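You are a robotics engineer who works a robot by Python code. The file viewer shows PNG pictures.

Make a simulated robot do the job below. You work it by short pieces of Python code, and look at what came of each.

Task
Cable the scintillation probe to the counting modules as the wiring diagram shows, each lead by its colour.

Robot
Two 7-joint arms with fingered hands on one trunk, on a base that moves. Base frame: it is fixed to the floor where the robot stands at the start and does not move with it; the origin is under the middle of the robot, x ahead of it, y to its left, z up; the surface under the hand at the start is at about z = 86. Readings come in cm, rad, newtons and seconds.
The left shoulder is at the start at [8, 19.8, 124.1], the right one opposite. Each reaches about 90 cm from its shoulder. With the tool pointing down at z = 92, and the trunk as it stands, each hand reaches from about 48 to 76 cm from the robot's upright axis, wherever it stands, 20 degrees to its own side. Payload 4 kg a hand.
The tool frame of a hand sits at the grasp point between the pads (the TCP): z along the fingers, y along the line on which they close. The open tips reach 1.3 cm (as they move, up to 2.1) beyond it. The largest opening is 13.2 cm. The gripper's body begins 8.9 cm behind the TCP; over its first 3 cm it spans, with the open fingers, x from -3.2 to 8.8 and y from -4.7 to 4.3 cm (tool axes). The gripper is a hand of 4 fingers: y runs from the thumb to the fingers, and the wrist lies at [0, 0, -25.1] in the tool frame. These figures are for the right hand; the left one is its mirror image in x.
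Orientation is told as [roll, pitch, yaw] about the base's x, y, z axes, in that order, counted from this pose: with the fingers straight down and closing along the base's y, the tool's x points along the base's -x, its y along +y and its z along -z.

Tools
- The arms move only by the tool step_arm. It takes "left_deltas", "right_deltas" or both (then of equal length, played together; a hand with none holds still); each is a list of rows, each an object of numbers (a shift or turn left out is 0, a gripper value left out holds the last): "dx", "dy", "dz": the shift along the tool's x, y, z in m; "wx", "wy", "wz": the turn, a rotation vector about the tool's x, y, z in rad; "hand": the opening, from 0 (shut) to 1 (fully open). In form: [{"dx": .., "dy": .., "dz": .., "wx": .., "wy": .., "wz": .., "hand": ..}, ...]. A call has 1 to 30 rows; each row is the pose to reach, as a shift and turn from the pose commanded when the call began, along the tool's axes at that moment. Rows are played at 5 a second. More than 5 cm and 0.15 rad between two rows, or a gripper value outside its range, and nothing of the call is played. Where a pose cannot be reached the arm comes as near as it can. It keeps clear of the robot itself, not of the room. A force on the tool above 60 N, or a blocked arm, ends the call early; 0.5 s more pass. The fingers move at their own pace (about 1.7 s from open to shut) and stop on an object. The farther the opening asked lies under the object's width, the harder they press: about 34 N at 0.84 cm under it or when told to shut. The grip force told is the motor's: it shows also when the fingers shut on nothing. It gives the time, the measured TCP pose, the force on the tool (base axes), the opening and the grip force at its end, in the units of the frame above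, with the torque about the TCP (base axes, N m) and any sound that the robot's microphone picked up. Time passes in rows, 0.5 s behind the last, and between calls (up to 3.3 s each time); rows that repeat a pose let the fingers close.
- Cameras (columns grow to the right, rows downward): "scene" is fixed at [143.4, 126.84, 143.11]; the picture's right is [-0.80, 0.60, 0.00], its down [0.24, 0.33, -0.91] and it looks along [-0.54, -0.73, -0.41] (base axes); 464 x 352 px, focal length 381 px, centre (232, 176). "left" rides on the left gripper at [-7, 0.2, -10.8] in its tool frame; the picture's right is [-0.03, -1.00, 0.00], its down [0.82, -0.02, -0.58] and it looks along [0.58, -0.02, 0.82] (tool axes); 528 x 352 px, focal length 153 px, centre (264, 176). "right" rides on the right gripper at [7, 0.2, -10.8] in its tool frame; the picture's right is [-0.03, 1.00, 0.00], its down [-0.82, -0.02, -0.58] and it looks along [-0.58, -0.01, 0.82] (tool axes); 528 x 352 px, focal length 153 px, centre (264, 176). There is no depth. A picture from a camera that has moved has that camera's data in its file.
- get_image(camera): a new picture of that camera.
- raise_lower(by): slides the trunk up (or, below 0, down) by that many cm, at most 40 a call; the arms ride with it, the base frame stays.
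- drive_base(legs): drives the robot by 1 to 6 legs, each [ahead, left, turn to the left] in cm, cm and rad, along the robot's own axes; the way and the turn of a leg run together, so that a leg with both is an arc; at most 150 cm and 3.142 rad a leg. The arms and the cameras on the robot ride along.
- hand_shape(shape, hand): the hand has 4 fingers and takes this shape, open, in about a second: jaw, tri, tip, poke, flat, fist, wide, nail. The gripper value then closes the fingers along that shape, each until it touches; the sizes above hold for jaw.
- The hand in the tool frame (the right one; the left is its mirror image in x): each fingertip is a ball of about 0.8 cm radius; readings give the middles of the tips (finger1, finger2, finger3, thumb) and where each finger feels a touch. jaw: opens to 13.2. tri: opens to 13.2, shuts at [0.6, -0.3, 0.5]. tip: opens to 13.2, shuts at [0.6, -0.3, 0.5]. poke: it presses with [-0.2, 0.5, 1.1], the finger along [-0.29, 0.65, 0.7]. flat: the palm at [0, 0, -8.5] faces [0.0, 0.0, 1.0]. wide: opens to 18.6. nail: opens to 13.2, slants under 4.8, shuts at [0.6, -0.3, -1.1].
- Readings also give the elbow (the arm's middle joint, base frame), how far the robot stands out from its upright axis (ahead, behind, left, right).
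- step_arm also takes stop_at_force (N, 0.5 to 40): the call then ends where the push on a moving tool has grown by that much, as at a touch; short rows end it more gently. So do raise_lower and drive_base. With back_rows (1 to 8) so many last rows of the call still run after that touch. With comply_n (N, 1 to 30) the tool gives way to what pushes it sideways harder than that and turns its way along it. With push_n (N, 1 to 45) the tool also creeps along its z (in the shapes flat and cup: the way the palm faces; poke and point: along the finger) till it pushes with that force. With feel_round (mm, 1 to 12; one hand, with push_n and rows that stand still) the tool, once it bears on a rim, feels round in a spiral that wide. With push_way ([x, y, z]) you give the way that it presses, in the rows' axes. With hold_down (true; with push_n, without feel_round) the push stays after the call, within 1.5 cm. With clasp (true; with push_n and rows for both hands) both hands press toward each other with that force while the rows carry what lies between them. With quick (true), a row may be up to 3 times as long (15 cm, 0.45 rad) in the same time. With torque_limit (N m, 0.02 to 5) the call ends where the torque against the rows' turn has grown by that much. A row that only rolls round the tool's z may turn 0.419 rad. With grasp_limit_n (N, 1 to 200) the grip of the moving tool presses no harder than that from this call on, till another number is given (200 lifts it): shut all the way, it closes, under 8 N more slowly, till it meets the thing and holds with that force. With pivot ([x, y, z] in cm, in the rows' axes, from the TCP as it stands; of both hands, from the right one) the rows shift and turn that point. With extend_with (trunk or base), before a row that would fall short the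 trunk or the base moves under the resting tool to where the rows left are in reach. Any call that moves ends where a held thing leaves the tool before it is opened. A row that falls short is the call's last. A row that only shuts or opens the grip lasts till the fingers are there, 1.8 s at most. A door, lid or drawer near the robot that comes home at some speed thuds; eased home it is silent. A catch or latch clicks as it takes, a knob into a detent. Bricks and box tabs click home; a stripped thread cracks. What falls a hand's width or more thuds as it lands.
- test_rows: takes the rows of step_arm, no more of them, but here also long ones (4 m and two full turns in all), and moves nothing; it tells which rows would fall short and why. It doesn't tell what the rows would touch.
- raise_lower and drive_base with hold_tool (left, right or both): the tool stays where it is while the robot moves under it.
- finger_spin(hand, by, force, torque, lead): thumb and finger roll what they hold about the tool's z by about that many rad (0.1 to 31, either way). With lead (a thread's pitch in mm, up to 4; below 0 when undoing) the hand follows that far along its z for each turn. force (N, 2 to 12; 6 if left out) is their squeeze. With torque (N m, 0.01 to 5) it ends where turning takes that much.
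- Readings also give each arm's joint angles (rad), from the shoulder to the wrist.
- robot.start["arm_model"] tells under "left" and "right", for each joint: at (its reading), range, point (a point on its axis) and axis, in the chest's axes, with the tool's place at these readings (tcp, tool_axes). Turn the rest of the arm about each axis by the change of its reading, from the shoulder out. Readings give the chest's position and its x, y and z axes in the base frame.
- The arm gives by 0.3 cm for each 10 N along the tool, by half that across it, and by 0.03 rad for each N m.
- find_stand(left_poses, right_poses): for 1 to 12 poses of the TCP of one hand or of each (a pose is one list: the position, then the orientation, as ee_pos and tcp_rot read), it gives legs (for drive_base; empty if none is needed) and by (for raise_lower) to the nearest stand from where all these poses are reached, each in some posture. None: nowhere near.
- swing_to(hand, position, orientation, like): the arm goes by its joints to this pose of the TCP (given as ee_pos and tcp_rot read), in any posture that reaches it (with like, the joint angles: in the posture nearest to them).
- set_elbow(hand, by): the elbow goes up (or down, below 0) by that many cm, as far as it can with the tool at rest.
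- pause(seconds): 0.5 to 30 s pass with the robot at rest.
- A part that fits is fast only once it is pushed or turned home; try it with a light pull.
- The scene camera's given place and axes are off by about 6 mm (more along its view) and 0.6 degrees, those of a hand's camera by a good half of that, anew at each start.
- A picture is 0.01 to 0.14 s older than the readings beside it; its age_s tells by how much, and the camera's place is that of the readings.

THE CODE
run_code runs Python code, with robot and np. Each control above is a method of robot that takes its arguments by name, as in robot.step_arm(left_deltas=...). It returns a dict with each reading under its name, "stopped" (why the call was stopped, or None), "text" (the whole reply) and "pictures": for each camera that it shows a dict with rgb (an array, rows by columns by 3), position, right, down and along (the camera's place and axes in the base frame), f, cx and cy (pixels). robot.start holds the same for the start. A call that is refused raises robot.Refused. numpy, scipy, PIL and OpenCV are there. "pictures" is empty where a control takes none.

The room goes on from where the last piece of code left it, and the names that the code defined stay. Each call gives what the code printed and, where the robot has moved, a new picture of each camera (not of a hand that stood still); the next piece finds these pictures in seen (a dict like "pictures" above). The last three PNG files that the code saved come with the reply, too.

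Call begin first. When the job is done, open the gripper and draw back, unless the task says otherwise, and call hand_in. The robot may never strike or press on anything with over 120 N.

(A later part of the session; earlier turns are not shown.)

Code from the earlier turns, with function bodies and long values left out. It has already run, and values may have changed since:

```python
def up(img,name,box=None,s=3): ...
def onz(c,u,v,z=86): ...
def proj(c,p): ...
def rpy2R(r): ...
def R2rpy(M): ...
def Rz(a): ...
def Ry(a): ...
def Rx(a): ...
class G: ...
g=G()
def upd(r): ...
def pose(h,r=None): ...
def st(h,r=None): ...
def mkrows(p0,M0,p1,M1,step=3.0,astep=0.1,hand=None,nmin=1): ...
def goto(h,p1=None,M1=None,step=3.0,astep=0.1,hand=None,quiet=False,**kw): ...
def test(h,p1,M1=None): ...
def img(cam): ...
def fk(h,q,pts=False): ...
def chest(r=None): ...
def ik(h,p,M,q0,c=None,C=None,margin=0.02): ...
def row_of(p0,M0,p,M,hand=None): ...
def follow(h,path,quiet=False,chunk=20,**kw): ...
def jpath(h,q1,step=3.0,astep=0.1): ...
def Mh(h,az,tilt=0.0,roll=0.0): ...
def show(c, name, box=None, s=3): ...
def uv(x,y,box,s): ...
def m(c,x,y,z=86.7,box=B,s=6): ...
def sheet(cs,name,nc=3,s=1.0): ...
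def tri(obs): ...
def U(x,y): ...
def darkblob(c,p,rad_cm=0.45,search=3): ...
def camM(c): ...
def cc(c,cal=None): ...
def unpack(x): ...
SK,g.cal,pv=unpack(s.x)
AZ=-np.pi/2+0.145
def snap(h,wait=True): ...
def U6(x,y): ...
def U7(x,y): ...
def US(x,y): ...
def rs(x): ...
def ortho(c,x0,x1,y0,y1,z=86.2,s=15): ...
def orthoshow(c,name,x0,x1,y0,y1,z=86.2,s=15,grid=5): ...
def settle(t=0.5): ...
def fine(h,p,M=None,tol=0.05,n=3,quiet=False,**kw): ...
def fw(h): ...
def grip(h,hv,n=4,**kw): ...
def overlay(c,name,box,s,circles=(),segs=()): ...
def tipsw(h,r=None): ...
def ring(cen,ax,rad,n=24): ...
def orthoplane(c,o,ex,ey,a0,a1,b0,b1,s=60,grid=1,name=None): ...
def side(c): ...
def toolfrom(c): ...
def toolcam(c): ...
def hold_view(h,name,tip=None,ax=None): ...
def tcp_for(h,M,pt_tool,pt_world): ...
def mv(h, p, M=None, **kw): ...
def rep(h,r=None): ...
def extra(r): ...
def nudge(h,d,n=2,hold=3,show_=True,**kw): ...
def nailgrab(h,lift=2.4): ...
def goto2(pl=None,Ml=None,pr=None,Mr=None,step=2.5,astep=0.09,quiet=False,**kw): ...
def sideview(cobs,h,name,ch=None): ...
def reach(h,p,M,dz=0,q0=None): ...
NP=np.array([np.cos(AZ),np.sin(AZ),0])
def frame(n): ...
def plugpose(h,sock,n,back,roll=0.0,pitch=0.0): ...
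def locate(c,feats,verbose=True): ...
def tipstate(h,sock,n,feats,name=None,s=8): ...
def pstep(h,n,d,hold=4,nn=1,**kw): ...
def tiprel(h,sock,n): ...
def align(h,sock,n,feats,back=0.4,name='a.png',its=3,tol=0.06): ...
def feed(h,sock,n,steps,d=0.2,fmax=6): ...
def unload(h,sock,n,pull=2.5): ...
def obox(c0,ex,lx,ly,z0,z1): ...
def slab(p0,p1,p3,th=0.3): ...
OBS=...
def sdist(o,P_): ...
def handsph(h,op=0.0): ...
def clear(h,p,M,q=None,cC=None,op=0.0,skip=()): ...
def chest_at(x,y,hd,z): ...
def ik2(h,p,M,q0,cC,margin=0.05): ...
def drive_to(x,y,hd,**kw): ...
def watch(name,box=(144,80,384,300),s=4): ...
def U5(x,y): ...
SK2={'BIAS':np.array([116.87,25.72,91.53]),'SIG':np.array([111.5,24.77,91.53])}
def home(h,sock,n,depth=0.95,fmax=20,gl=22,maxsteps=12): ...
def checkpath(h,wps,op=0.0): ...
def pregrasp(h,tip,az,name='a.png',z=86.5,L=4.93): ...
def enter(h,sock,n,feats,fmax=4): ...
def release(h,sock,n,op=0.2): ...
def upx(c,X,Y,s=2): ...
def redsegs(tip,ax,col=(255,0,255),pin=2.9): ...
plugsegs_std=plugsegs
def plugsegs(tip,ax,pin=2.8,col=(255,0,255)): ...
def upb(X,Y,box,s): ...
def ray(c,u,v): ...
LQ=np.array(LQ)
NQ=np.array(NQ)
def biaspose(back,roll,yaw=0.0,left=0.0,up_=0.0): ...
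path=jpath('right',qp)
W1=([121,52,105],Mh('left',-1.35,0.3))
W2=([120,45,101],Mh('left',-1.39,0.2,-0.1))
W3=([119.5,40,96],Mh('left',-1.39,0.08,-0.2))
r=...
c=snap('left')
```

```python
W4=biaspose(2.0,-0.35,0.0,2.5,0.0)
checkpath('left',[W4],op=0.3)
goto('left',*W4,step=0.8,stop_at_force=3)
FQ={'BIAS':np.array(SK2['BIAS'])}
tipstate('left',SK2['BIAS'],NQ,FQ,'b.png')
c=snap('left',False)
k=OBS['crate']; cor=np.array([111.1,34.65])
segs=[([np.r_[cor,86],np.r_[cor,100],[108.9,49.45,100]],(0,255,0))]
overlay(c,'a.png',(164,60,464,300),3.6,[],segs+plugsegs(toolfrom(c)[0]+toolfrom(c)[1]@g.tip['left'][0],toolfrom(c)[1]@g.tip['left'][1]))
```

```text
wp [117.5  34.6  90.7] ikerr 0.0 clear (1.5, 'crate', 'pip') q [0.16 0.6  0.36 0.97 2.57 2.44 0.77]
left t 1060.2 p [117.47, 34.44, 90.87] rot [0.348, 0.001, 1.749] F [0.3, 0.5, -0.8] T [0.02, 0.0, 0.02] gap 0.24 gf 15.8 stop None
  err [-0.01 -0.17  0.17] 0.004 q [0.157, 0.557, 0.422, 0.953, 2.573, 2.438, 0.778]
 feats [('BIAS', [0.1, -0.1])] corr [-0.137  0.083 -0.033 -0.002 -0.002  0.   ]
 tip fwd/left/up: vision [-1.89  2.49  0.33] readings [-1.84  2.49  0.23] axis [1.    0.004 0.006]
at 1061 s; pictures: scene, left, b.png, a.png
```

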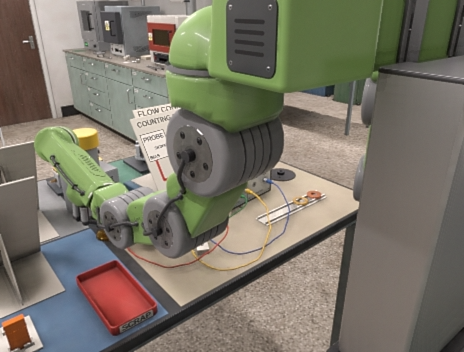

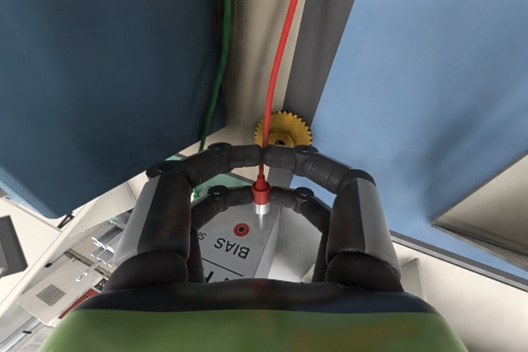

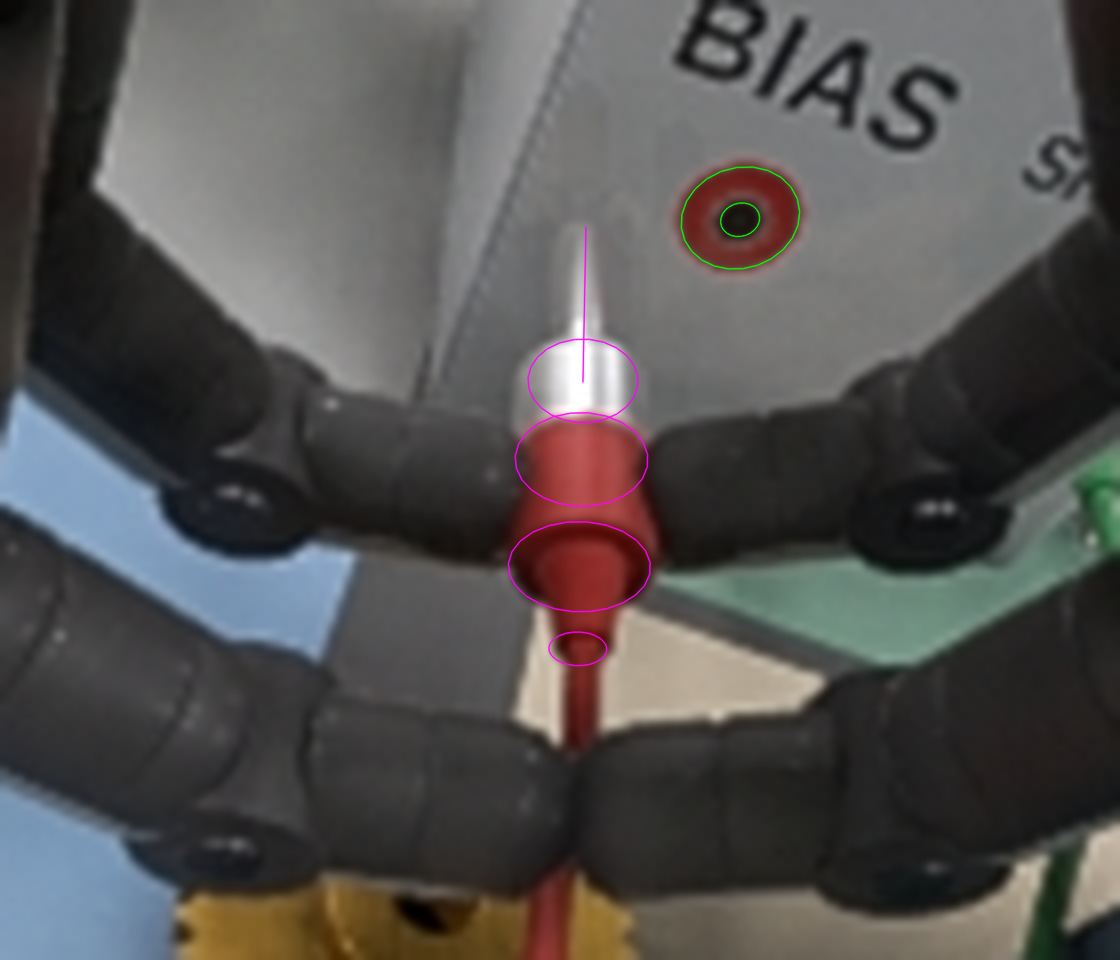

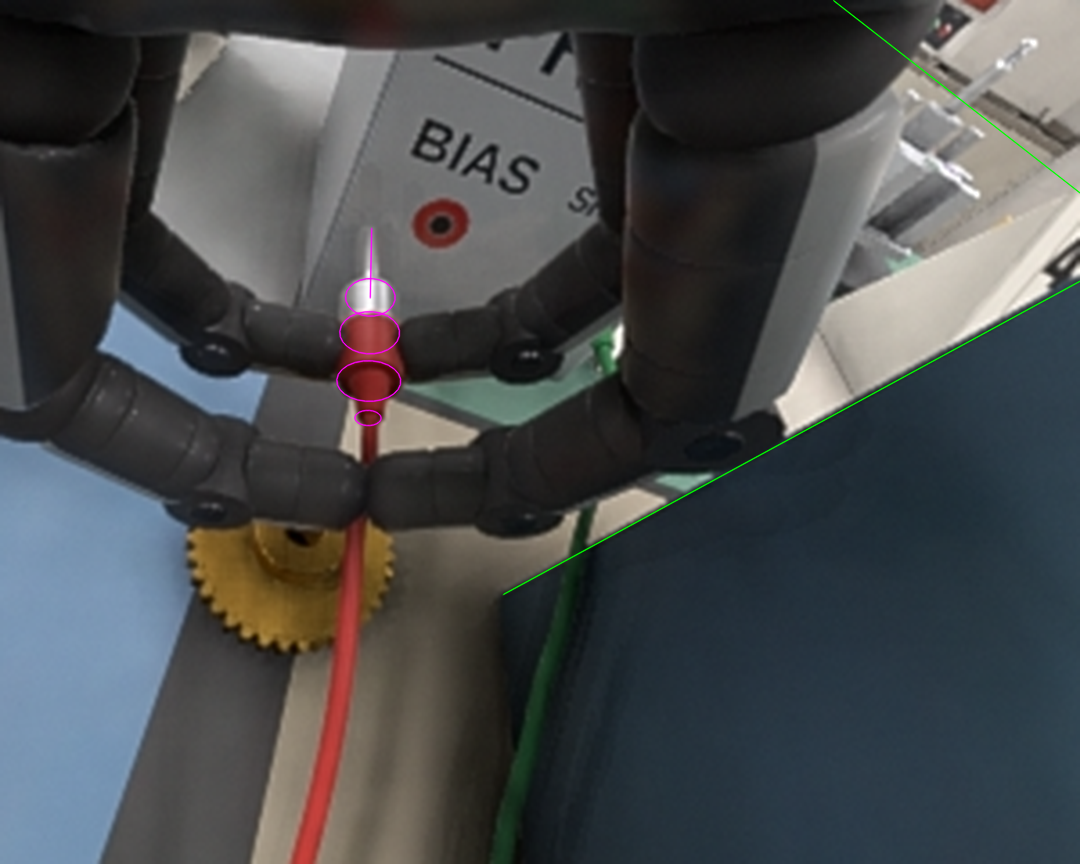

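```python
goto('left',*biaspose(0.5,-0.35,0.0,2.5,0.0),step=0.4,stop_at_force=2,quiet=True); print(extra(g.last))
tipstate('left',SK2['BIAS'],NQ,FQ)
goto('left',*biaspose(0.42,-0.35,0.1,2.3,0.0),step=0.3,astep=0.03,stop_at_force=2,quiet=True); print(extra(g.last))
e,er=tipstate('left',SK2['BIAS'],NQ,FQ)
for i in range(8):
    t=tiprel('left',SK2['BIAS'],NQ)
    if t[1]<0.2: break
    r,f=pstep('left',NQ,[np.clip(-0.4-t[0],-.1,.1)*0.6,-min(0.4,t[1]),np.clip(-t[2],-.1,.1)*0.6],hold=3)
    print(i,tiprel('left',SK2['BIAS'],NQ).round(2),f.round(1),r['left_touch'],extra(r))
    if np.linalg.norm(f)>2.2: break
tipstate('left',SK2['BIAS'],NQ,FQ,'b.png')
c=snap('left',False); overlay(c,'a.png',(164,60,464,300),3.6,[],segs)
```

```text
[]
 feats [('BIAS', [-0.0, -0.1])] corr [ 0.01   0.08  -0.017 -0.002  0.    -0.   ]
 tip fwd/left/up: vision [-0.52  2.42 -0.13] readings [-0.67  2.5  -0.21] axis [ 1.    -0.004 -0.003]
[]
 feats [('BIAS', [0.1, -0.1])] corr [-0.153  0.146 -0.035 -0.002 -0.002  0.   ]
 tip fwd/left/up: vision [-0.2   2.2   0.05] readings [-0.39  2.42  0.03] axis [0.995 0.095 0.006]
0 [-0.39  1.9  -0.07] [ 0.2 -0.1 -0.3] [None, [1.84, 0.76, -1.18], [1.94, -0.83, -1.17], None] []
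1 [-0.46  1.52  0.21] [-0.   0.1  0.1] [None, [1.77, 0.71, -1.19], [1.94, -0.8, -1.29], None] []
2 [-0.46  1.05  0.04] [-0.2  0.1 -0.4] [None, [1.76, 0.67, -1.17], [1.93, -0.81, -1.21], None] []
3 [-0.38  0.6   0.04] [ 0.3 -0.3 -0.4] [None, [1.73, 0.69, -1.19], [1.99, -0.84, -1.19], None] []
4 [-0.35  0.32 -0.03] [-0.  -0.2 -0.5] [None, [1.91, 0.72, -1.32], [1.91, -0.76, -1.27], None] []
5 [-0.41 -0.04 -0.03] [-0.  -0.2 -0.1] [None, [1.83, 0.74, -1.15], [1.96, -0.78, -1.23], None] []
no features
 tip fwd/left/up: vision [-0.32  0.06  0.  ] readings [-0.41 -0.03 -0.03] axis [0.995 0.098 0.004]
at 1070 s; pictures: scene, left, b.png, a.png
```

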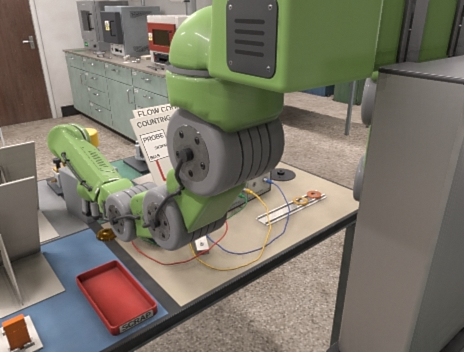

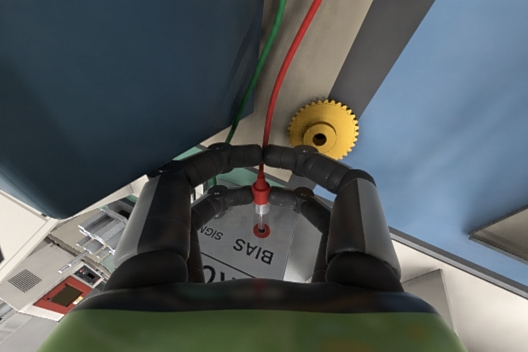

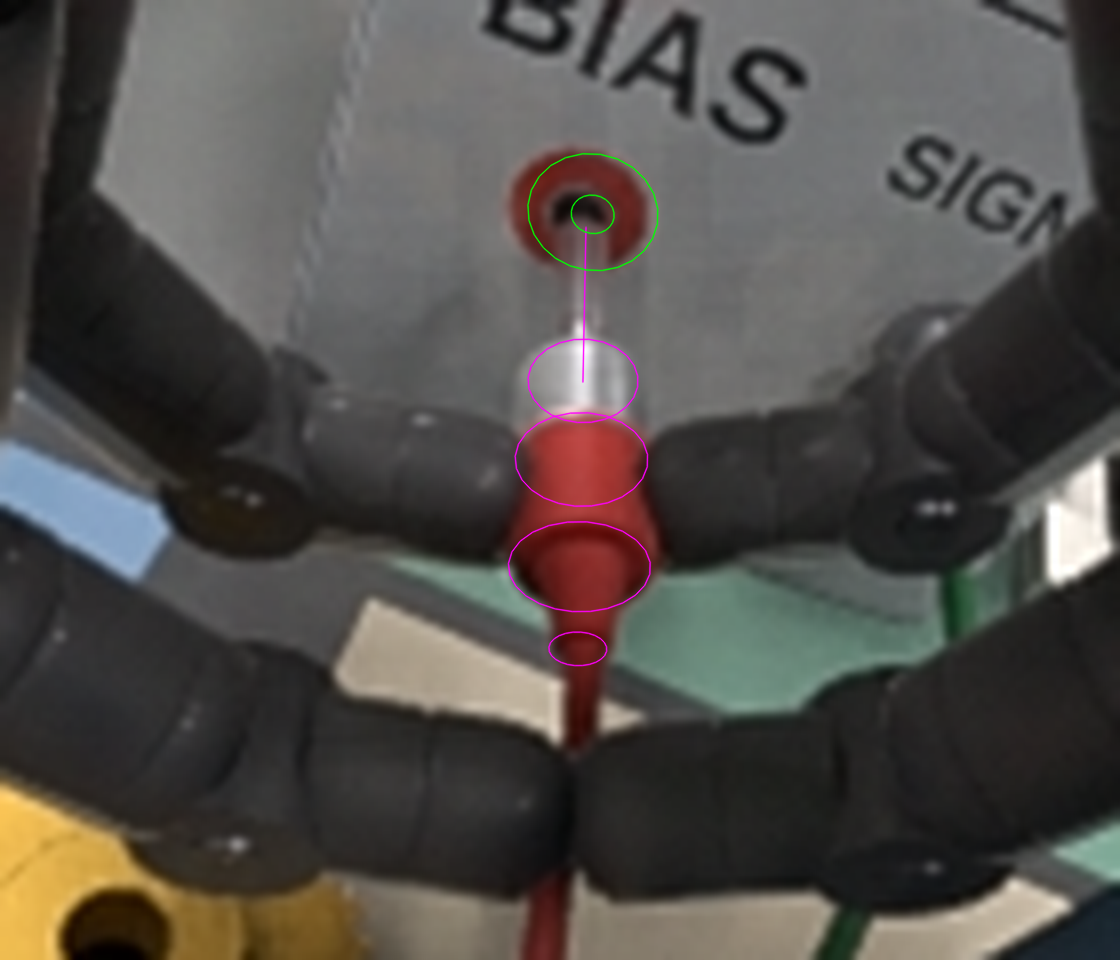

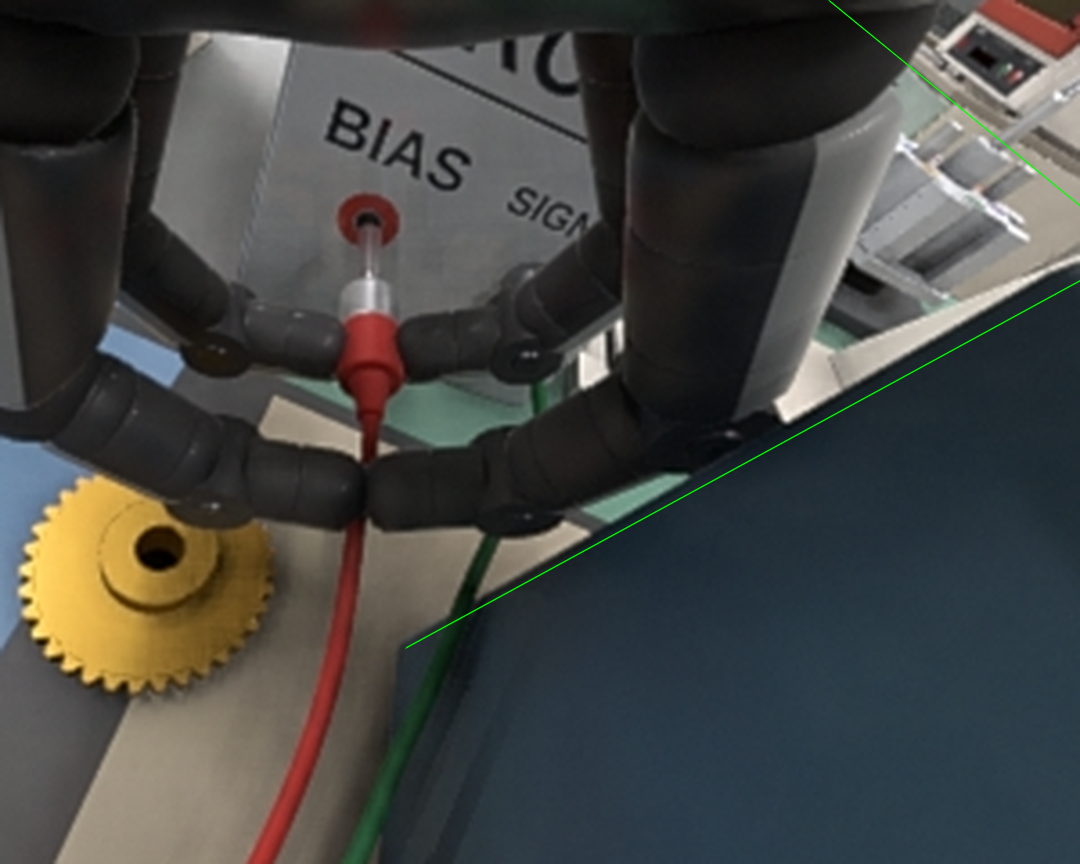

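```python
def pivot_step(h,n,d,dyaw,hold=4):
    p0,M0=pose(h); t=g.tip[h][0]; tip=p0+M0@t+frame(n).T@np.array(d,float)
    M1=Rz(dyaw)@M0; p1=tip-M1@t
    rows=mkrows(p0,M0,p1,M1,nmin=2); rows+=[dict(rows[-1]) for _ in range(hold)]
    r=upd(robot.step_arm(**{h+'_deltas':rows})); f=frame(n)@np.array(r.get(h+'_mean force',r[h+'_contact_force']))
    p,M=pose(h); a=frame(n)@(M@g.tip[h][1])
    print(tiprel(h,SK2['BIAS'],n).round(2),'yaw',round(a[1],3),'pitch',round(a[2],3),'F',f.round(1),extra(r)); return f
f=pivot_step('left',NQ,[0.15,0.14,0.02],-0.01)
for d,dy in (([0.2,0,0],-0.02),([0.2,0,0],-0.025),([0.2,0,0],-0.025)):
    if np.linalg.norm(f)>2.5: break
    f=pivot_step('left',NQ,d,dy)
tipstate('left',SK2['BIAS'],NQ,{},'b.png')
```

```text
[-0.36  0.07  0.09] yaw 0.087 pitch 0.003 F [-0.2 -0.2 -0.4] []
[-0.03  0.03 -0.  ] yaw 0.066 pitch 0.005 F [ 0.2 -0.  -0.1] []
[ 0.08  0.15 -0.01] yaw 0.045 pitch 0.001 F [ 0.3 -0.3 -0.2] []
[ 0.46  0.18 -0.01] yaw 0.019 pitch 0.003 F [ 0.1  0.2 -0.6] []
no features
 tip fwd/left/up: vision [0.54 0.11 0.05] readings [0.47 0.18 0.  ] axis [1.    0.022 0.004]
at 1076 s; pictures: scene, left, b.png
```

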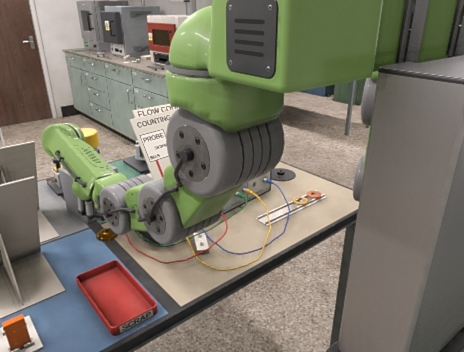

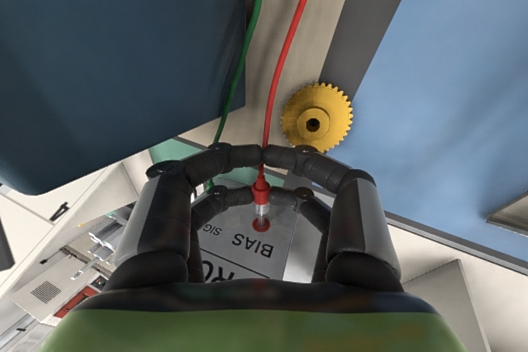

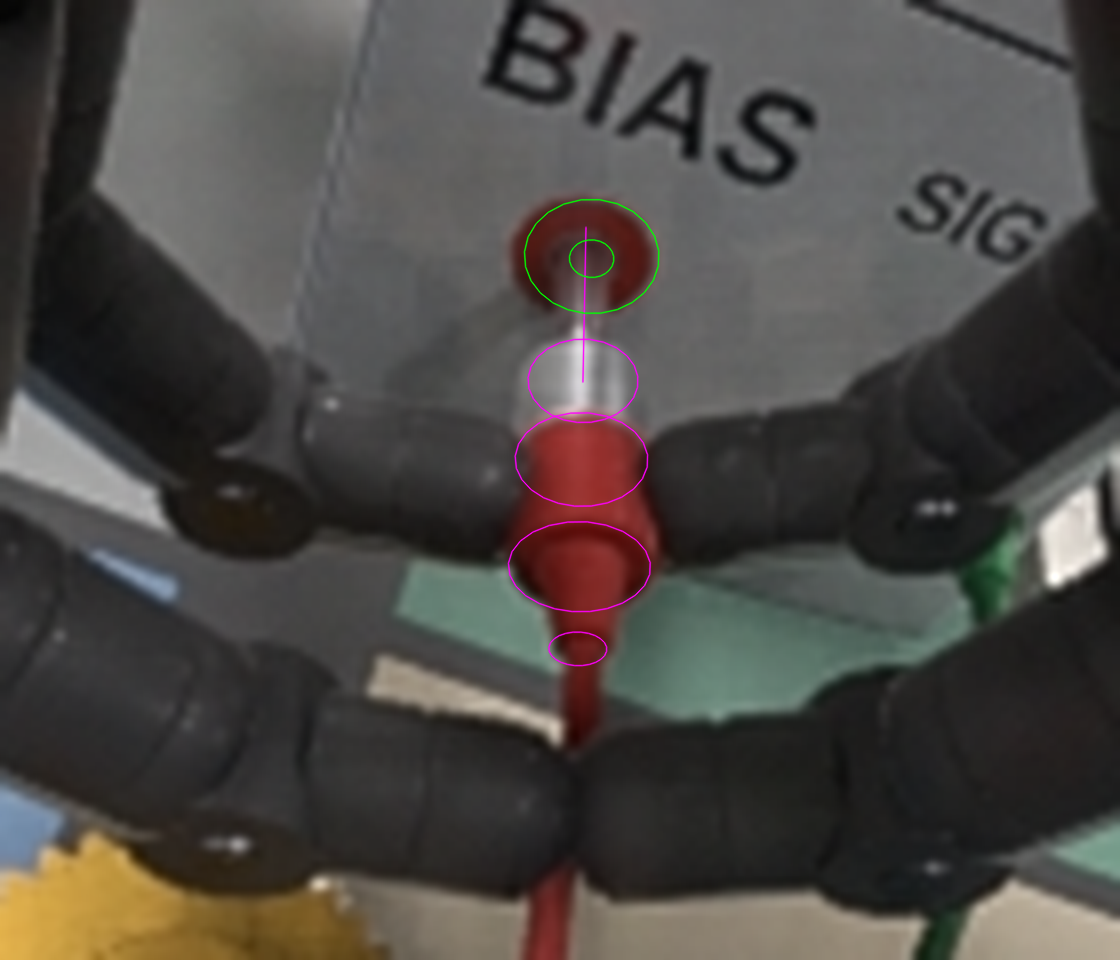

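```python
f=pivot_step('left',NQ,[0.2,0,0],-0.02)
s=home('left',SK2['BIAS'],NQ,depth=2.9,fmax=19,gl=22,maxsteps=24); print('snapped',s)
tipstate('left',SK2['BIAS'],NQ,{},'b.png')
```

```text
[ 0.53  0.26 -0.09] yaw 0.003 pitch 0.001 F [ 0.  -0.4 -0.4] []
grip 22.1 []
0 tip [0.68 0.13 0.18] F [ 0.  -0.4 -0.5] gf 22.0 []
1 tip [0.86 0.11 0.11] F [-0.3 -0.7 -0.5] gf 22.4 []
2 tip [ 0.97  0.08 -0.06] F [-2.1 -0.2 -0.1] gf 21.9 []
3 tip [ 1.02  0.13 -0.08] F [-4.1 -0.3  0.2] gf 21.9 []
4 tip [ 1.05  0.08 -0.11] F [-4.6 -0.2 -0.3] gf 21.7 []
5 tip [ 1.33  0.   -0.11] F [-3.  -0.4 -0.3] gf 21.7 []
6 tip [ 1.47  0.18 -0.01] F [-3.6 -0.4 -0.2] gf 22.3 []
7 tip [ 1.62 -0.02 -0.08] F [-3.1 -0.4 -0.1] gf 21.9 []
8 tip [ 1.66  0.09 -0.05] F [-5.5 -0.4 -0.6] gf 21.8 []
9 tip [ 1.8   0.11 -0.17] F [-7.3 -0.2 -0.1] gf 21.8 []
10 tip [ 1.85 -0.02 -0.21] F [-9.4 -0.   0.3] gf 22.3 []
11 tip [ 1.88  0.05 -0.12] F [-11.2  -0.2   0.5] gf 22.3 []
12 tip [ 2.15  0.01 -0.16] F [-8.7  0.5 -0.4] gf 21.6 []
13 tip [ 2.3   0.04 -0.1 ] F [-8.8 -0.1 -0.4] gf 22.2 []
14 tip [ 2.48  0.06 -0.16] F [-9.  -0.2  0.2] gf 21.7 []
15 tip [ 2.64  0.09 -0.12] F [-8.9 -0.2 -0. ] gf 22.1 []
16 tip [ 2.85  0.05 -0.17] F [-8.9  0.1  0.4] gf 21.7 ['heard: snap']
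17 tip [ 2.93 -0.01 -0.15] F [-9.6  0.3  0.8] gf 22.3 []
18 tip [ 2.96  0.01 -0.14] F [-13.6   0.3   0.2] gf 21.8 []
snapped True
no features
 tip fwd/left/up: vision [ 3.01  0.09 -0.12] readings [ 2.96  0.01 -0.15] axis [1.    0.005 0.   ]
at 1100 s; pictures: scene, left, b.png
```

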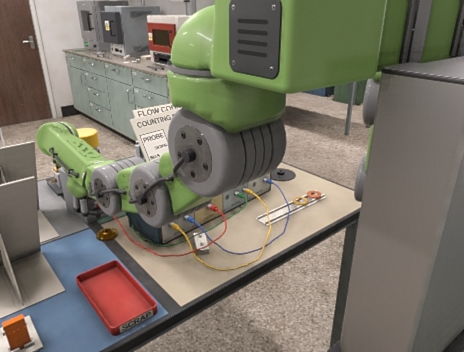

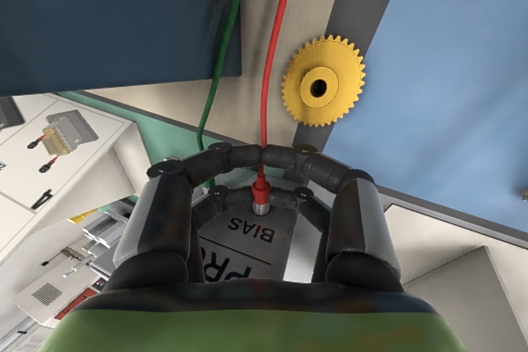

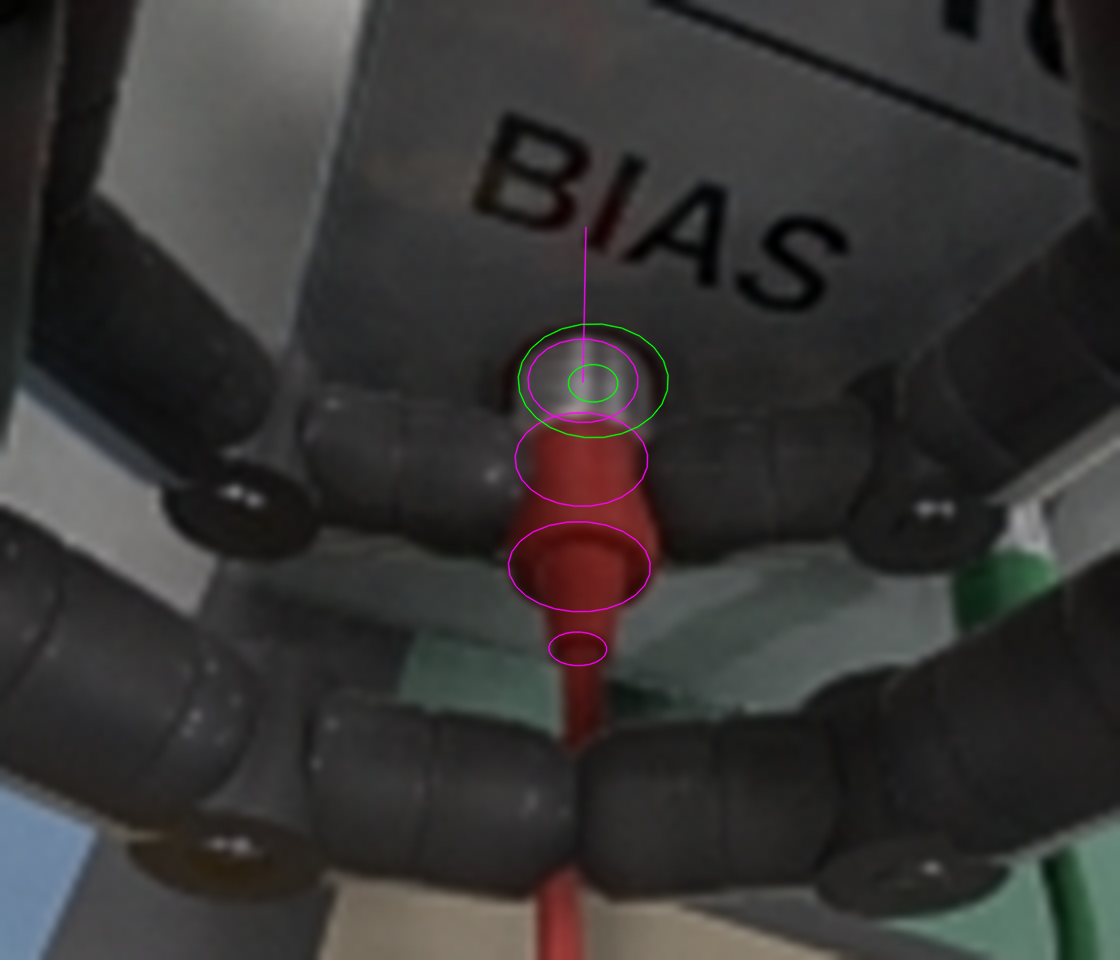

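```python
release('left',SK2['BIAS'],NQ,op=0.21)
p,M=pose('left'); print(p)
WP=[(p+2.5*LQ-0.7*NQ+[0,0,1.5],M),(p+3.2*LQ-6*NQ+[0,0,3],M)]
checkpath('left',WP,op=1.2)
c=snap('left',False); show(c,'a.png',None,2)
```

```text
unload [ 2.96  0.01 -0.15] [-14.4   0.    0.2] []
 unload [ 2.94  0.01 -0.14] [-9.2  0.1 -0.4] []
 unload [ 2.91  0.02 -0.15] [-4.4 -0.3 -1.3] []
 unload [ 2.81  0.13 -0.19] [ 1.6 -0.5 -0.8] []
 unload [ 2.81  0.13 -0.19] [ 3.  -0.4 -0.8] []
 rest [ 2.81  0.13 -0.19] [ 2.7 -0.  -0.9] []
left t 1106.5 [115.86, 29.45, 90.59] [0.345, 0.0, 1.749] F [0.03, -0.72, -0.28] T [0.0, -0.01, -0.02] gap 2.85 gf 0.1 
   tips [[-1.77, 2.18, -1.08], [1.79, 2.2, -1.13], [1.81, -2.22, -1.12], [-1.79, -2.21, -1.14]] None []
[]
[116.84  30.05  93.51]
  wp [119.2  31.2  95. ] ikerr 0.0 clear (1.4, 'probe', 'pip') q [0.18 0.78 0.35 0.77 2.59 2.41 0.77]
  wp [118.9  36.5  96.5] ikerr 0.0 clear (2.3, 'card2', 'link4') q [0.19 0.47 0.69 0.88 2.37 2.71 0.58]
at 1108 s; pictures: scene, left, a.png
```

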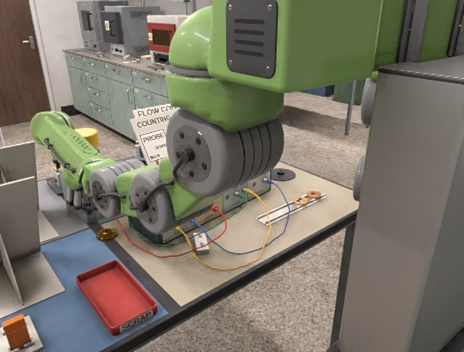

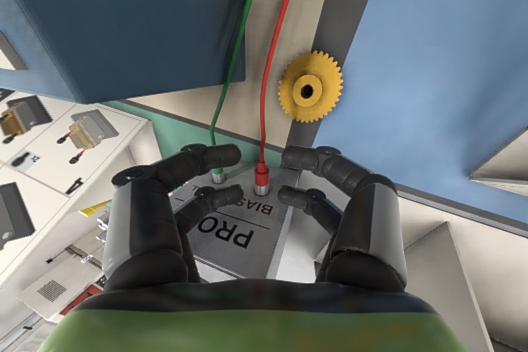

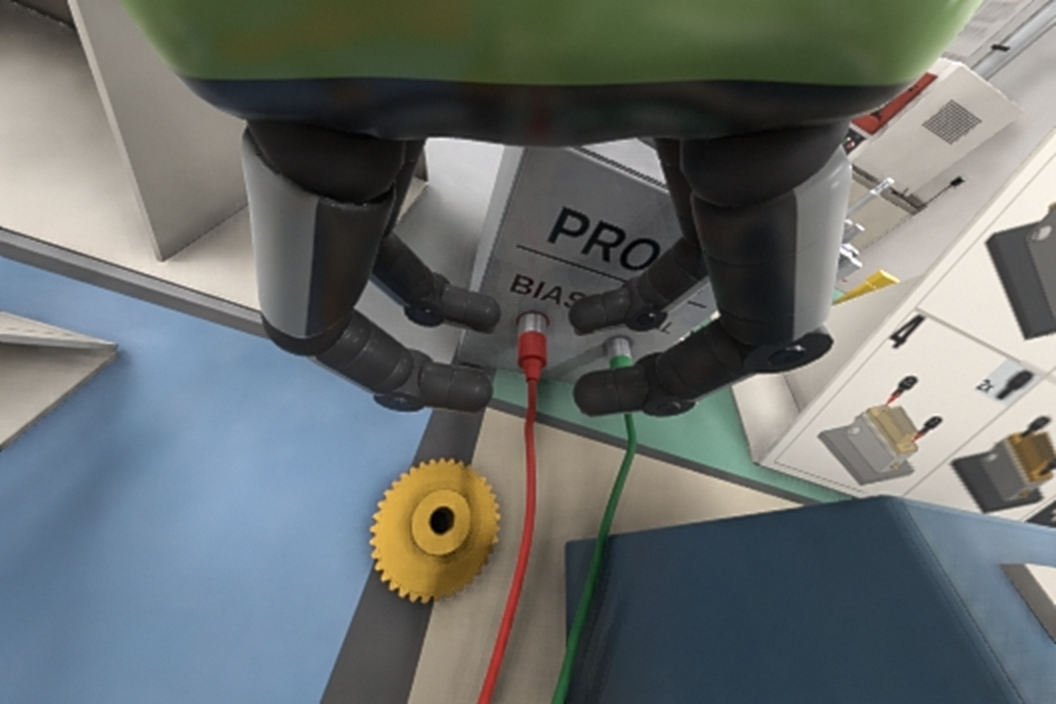

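```python
az=np.arctan2(NQ[1],NQ[0])
WP=[(np.array([119.3,31.3,95.2]),Mh('left',az,0,-0.28)),(np.array([119.6,37,97]),Mh('left',az,0.1,-0.15))]
checkpath('left',WP,op=1.2)
for w in WP: goto('left',*w,step=0.8,stop_at_force=3)
c=snap('left'); show(c,'a.png',None,2)
```

```text
wp [119.3  31.3  95.2] ikerr 0.0 clear (1.4, 'probe', 'pip') q [0.16 0.78 0.38 0.76 2.51 2.43 0.76]
  wp [119.6  37.   97. ] ikerr 0.0 clear (2.3, 'crate', 'pip') q [0.11 0.35 0.81 0.95 2.17 2.68 0.58]
left t 1110.0 p [119.28, 31.32, 95.2] rot [0.286, 0.001, 1.738] F [0.4, -0.1, -0.2] T [0.01, 0.0, 0.02] gap 2.85 gf 0.0 stop None
  err [-0.02  0.02  0.  ] 0.01 q [0.155, 0.756, 0.398, 0.777, 2.494, 2.456, 0.737]
left t 1112.9 p [119.62, 37.11, 96.98] rot [0.15, 0.1, 1.759] F [0.8, 0.5, -0.6] T [-0.02, 0.02, 0.01] gap 2.85 gf 0.0 stop None
  err [ 0.02  0.11 -0.02] 0.002 q [0.11, 0.337, 0.812, 0.969, 2.178, 2.667, 0.597]
at 1113 s; pictures: scene, left, a.png
```

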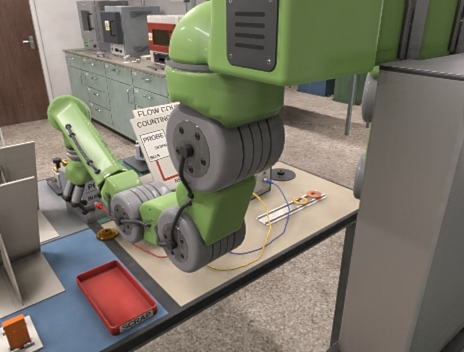

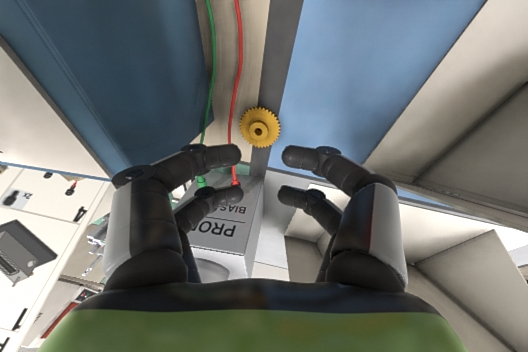

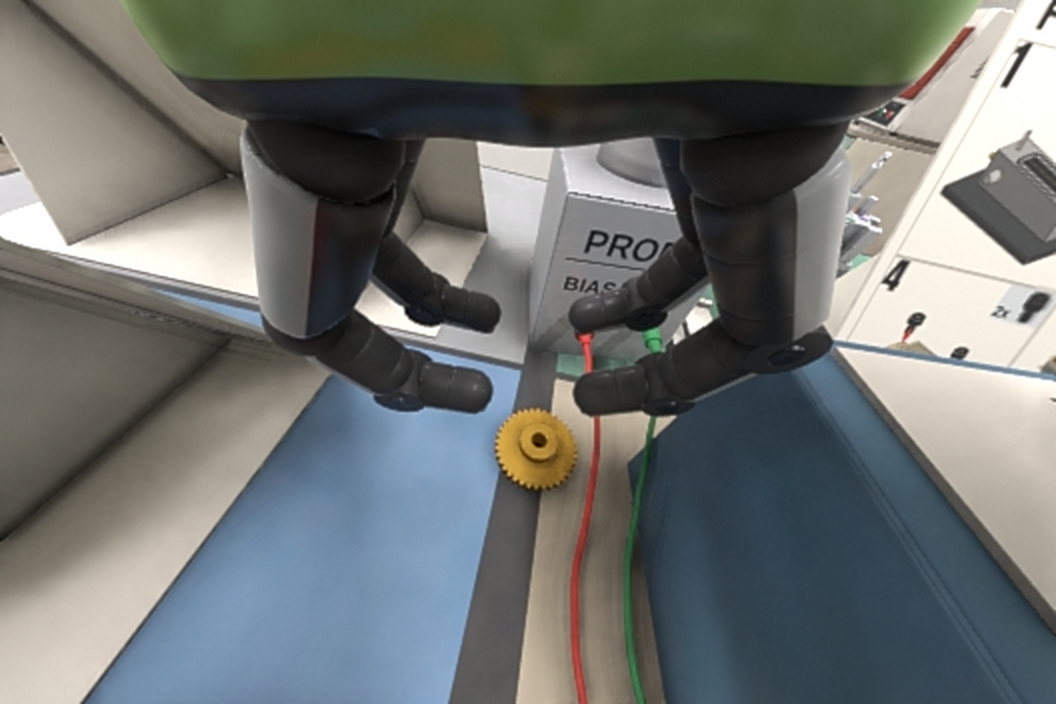

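```python
r=upd(robot.raise_lower(by=7)); print(r['chest position'],r['left_ee_pos'],extra(r))
drive_to(97.3,119,-1.571)
st('left')
upd(robot.step_arm(left_deltas=[{'hand':0.8}]*6,right_deltas=[{'hand':0.8}]*6))
WP=[(np.array([118,55,100]),Mh('left',-1.62,0.35))]
checkpath('left',WP,op=3.0)
c=snap('left'); show(c,'a.png',None,2)
```

```text
[97.63, 98.16, 135.17] [119.72, 37.11, 103.87] []
base [97.37, 119.16, -1.571] chest [97.65, 119.1, 135.1] []
left t 1117.0 p [119.66, 58.02, 104.06] rot [0.15, 0.1, 1.761] F [0.0, 0.0, -0.3] T [0.02, -0.03, 0.01] gap 2.85 gf 0.2 stop None
  wp [118.  55. 100.] ikerr 0.0 clear (4.9, 'crate', 'dip') q [0.03 0.25 0.64 1.22 2.4  2.19 0.74]
at 1120 s; pictures: scene, right, left, a.png
```

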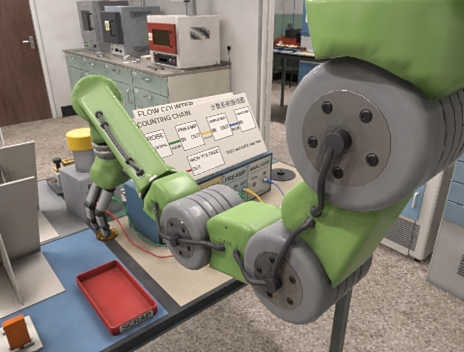

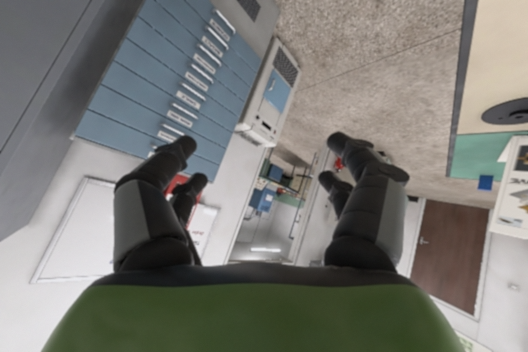

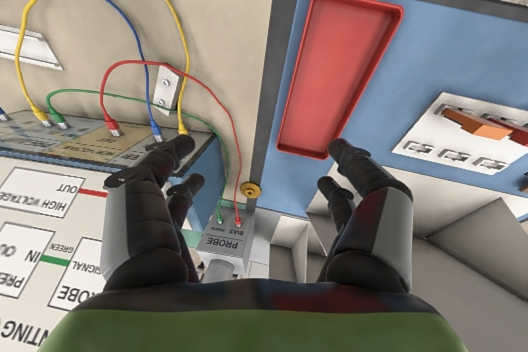

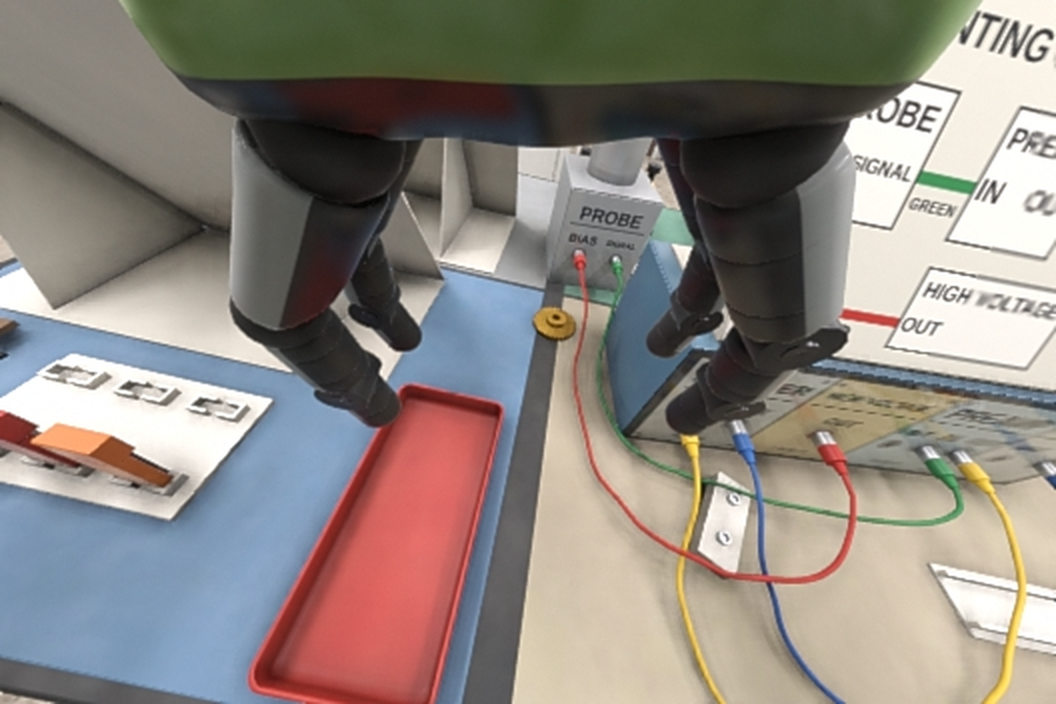

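```python
drive_to(74,125,-1.571)
WP=[(np.array([88,66,101]),Mh('left',AZ,0.3))]
checkpath('left',WP,op=3.0)
goto('left',*WP[0],step=2,stop_at_force=5)
c1=snap('left'); show(c1,'a.png',(114,70,414,260),3.6)
goto('left',[96,63,104],Mh('left',AZ,-0.1),step=2,stop_at_force=5)
c2=snap('left'); show(c2,'b.png',None,2)
```

```text
base [74.05, 124.85, -1.566] chest [73.76, 124.6, 135.22] []
  wp [ 88.  66. 101.] ikerr 0.0 clear (14.7, 'table', 'tip') q [-0.15  0.11  0.76  1.31  2.13  2.42  0.9 ]
left t 1126.6 p [88.0, 65.93, 101.06] rot [-0.004, 0.296, 1.715] F [-0.1, 0.8, -0.9] T [0.0, 0.02, -0.01] gap 10.37 gf 0.1 stop None
  err [ 0.   -0.07  0.06] 0.006 q [-0.159, 0.112, 0.761, 1.316, 2.108, 2.443, 0.887]
left t 1131.3 p [95.99, 62.92, 104.12] rot [0.0, -0.099, 1.715] F [0.2, -0.1, -1.0] T [-0.02, -0.02, -0.01] gap 10.37 gf 0.1 stop None
  err [-0.01 -0.08  0.12] 0.001 q [0.042, 0.557, 0.824, 0.524, 2.032, 2.669, 0.552]
at 1132 s; pictures: scene, right, left, a.png, b.png
```

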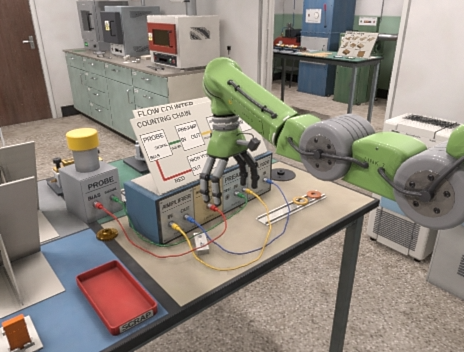

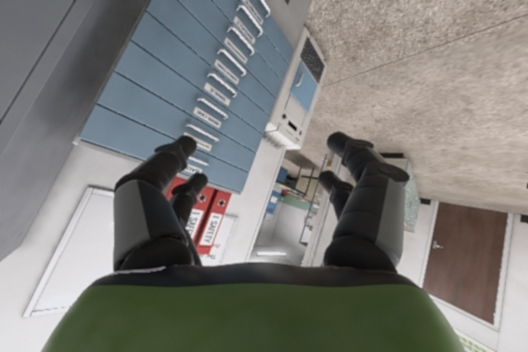

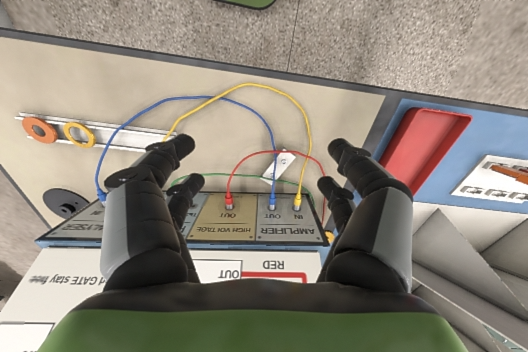

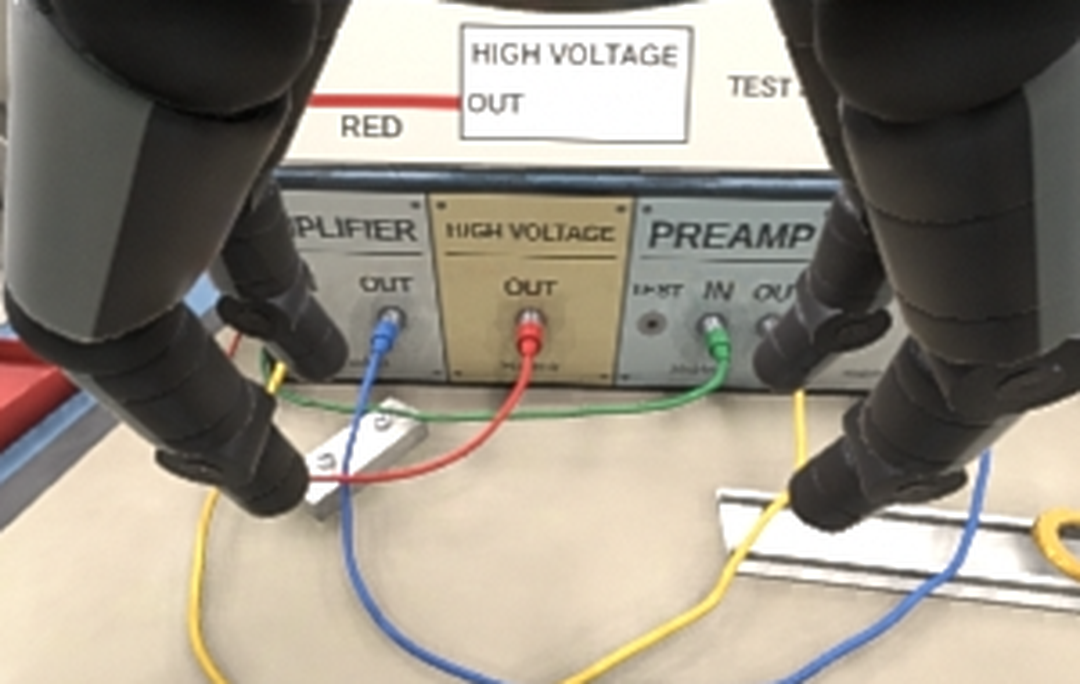

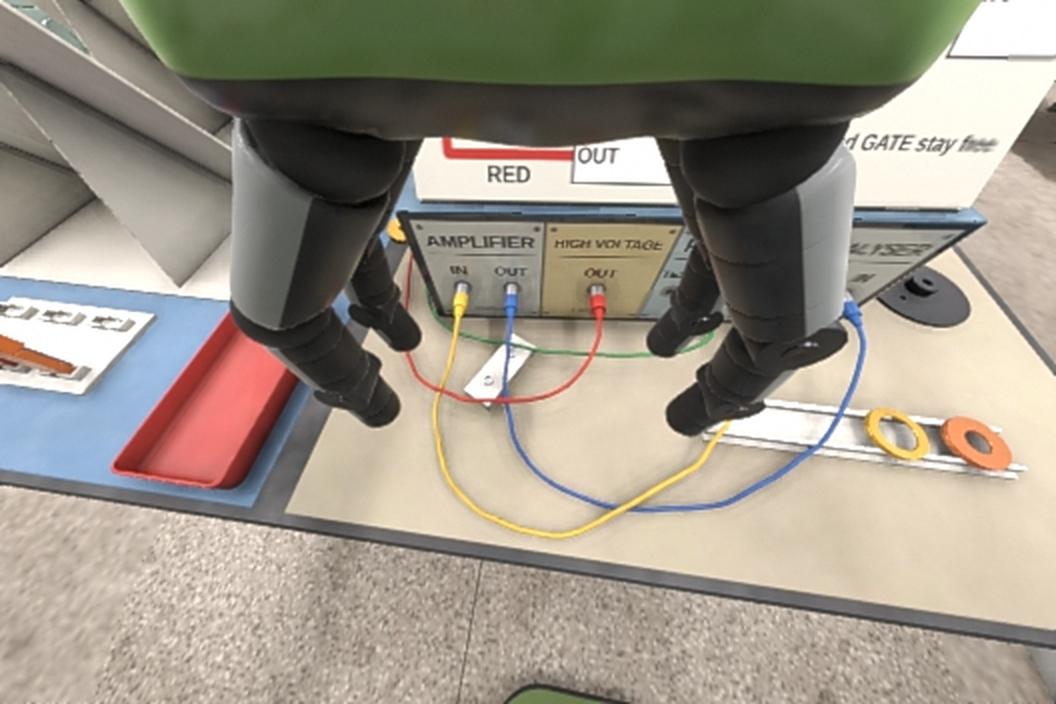

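```python
def seated(names,S,n):
    out=[]
    for k in names:
        red=k in('HV','BIAS'); out+=(plugsegs if red else plugsegs_std)(np.array(S[k])+np.array(n)*(2.9 if red else 0.95),n)[:3]
    return out
goto('left',[99,58,101],Mh('left',AZ,-0.2),step=2,stop_at_force=5,quiet=True)
c=snap('left'); c=locate(c,{k:SK[k] for k in('TEST',)})
overlay(c,'a.png',(194,85,354,185),7,[],seated(['AIN','AOUT','HV'],SK,NP))
goto('left',[74,55,101],Mh('left',AZ,-0.2),step=2,stop_at_force=5)
c=snap('left'); c=locate(c,{k:SK[k] for k in('TEST','GATE')})
overlay(c,'b.png',(184,85,344,185),7,[],seated(['PIN','POUT','NIN'],SK,NP))
show(c,'c.png',(184,85,344,185),7)
```

```text
no features
left t 1138.3 p [93.99, 57.58, 100.94] rot [-0.003, -0.196, 1.716] F [-0.7, -0.2, -0.5] T [-0.02, 0.0, 0.0] gap 10.37 gf 0.1 stop None
  err [19.99  2.58 -0.06] 0.005 q [0.012, 1.41, -0.155, 0.246, 2.456, 2.089, 0.988]
no features
at 1139 s; pictures: scene, left, a.png, b.png, c.png
```

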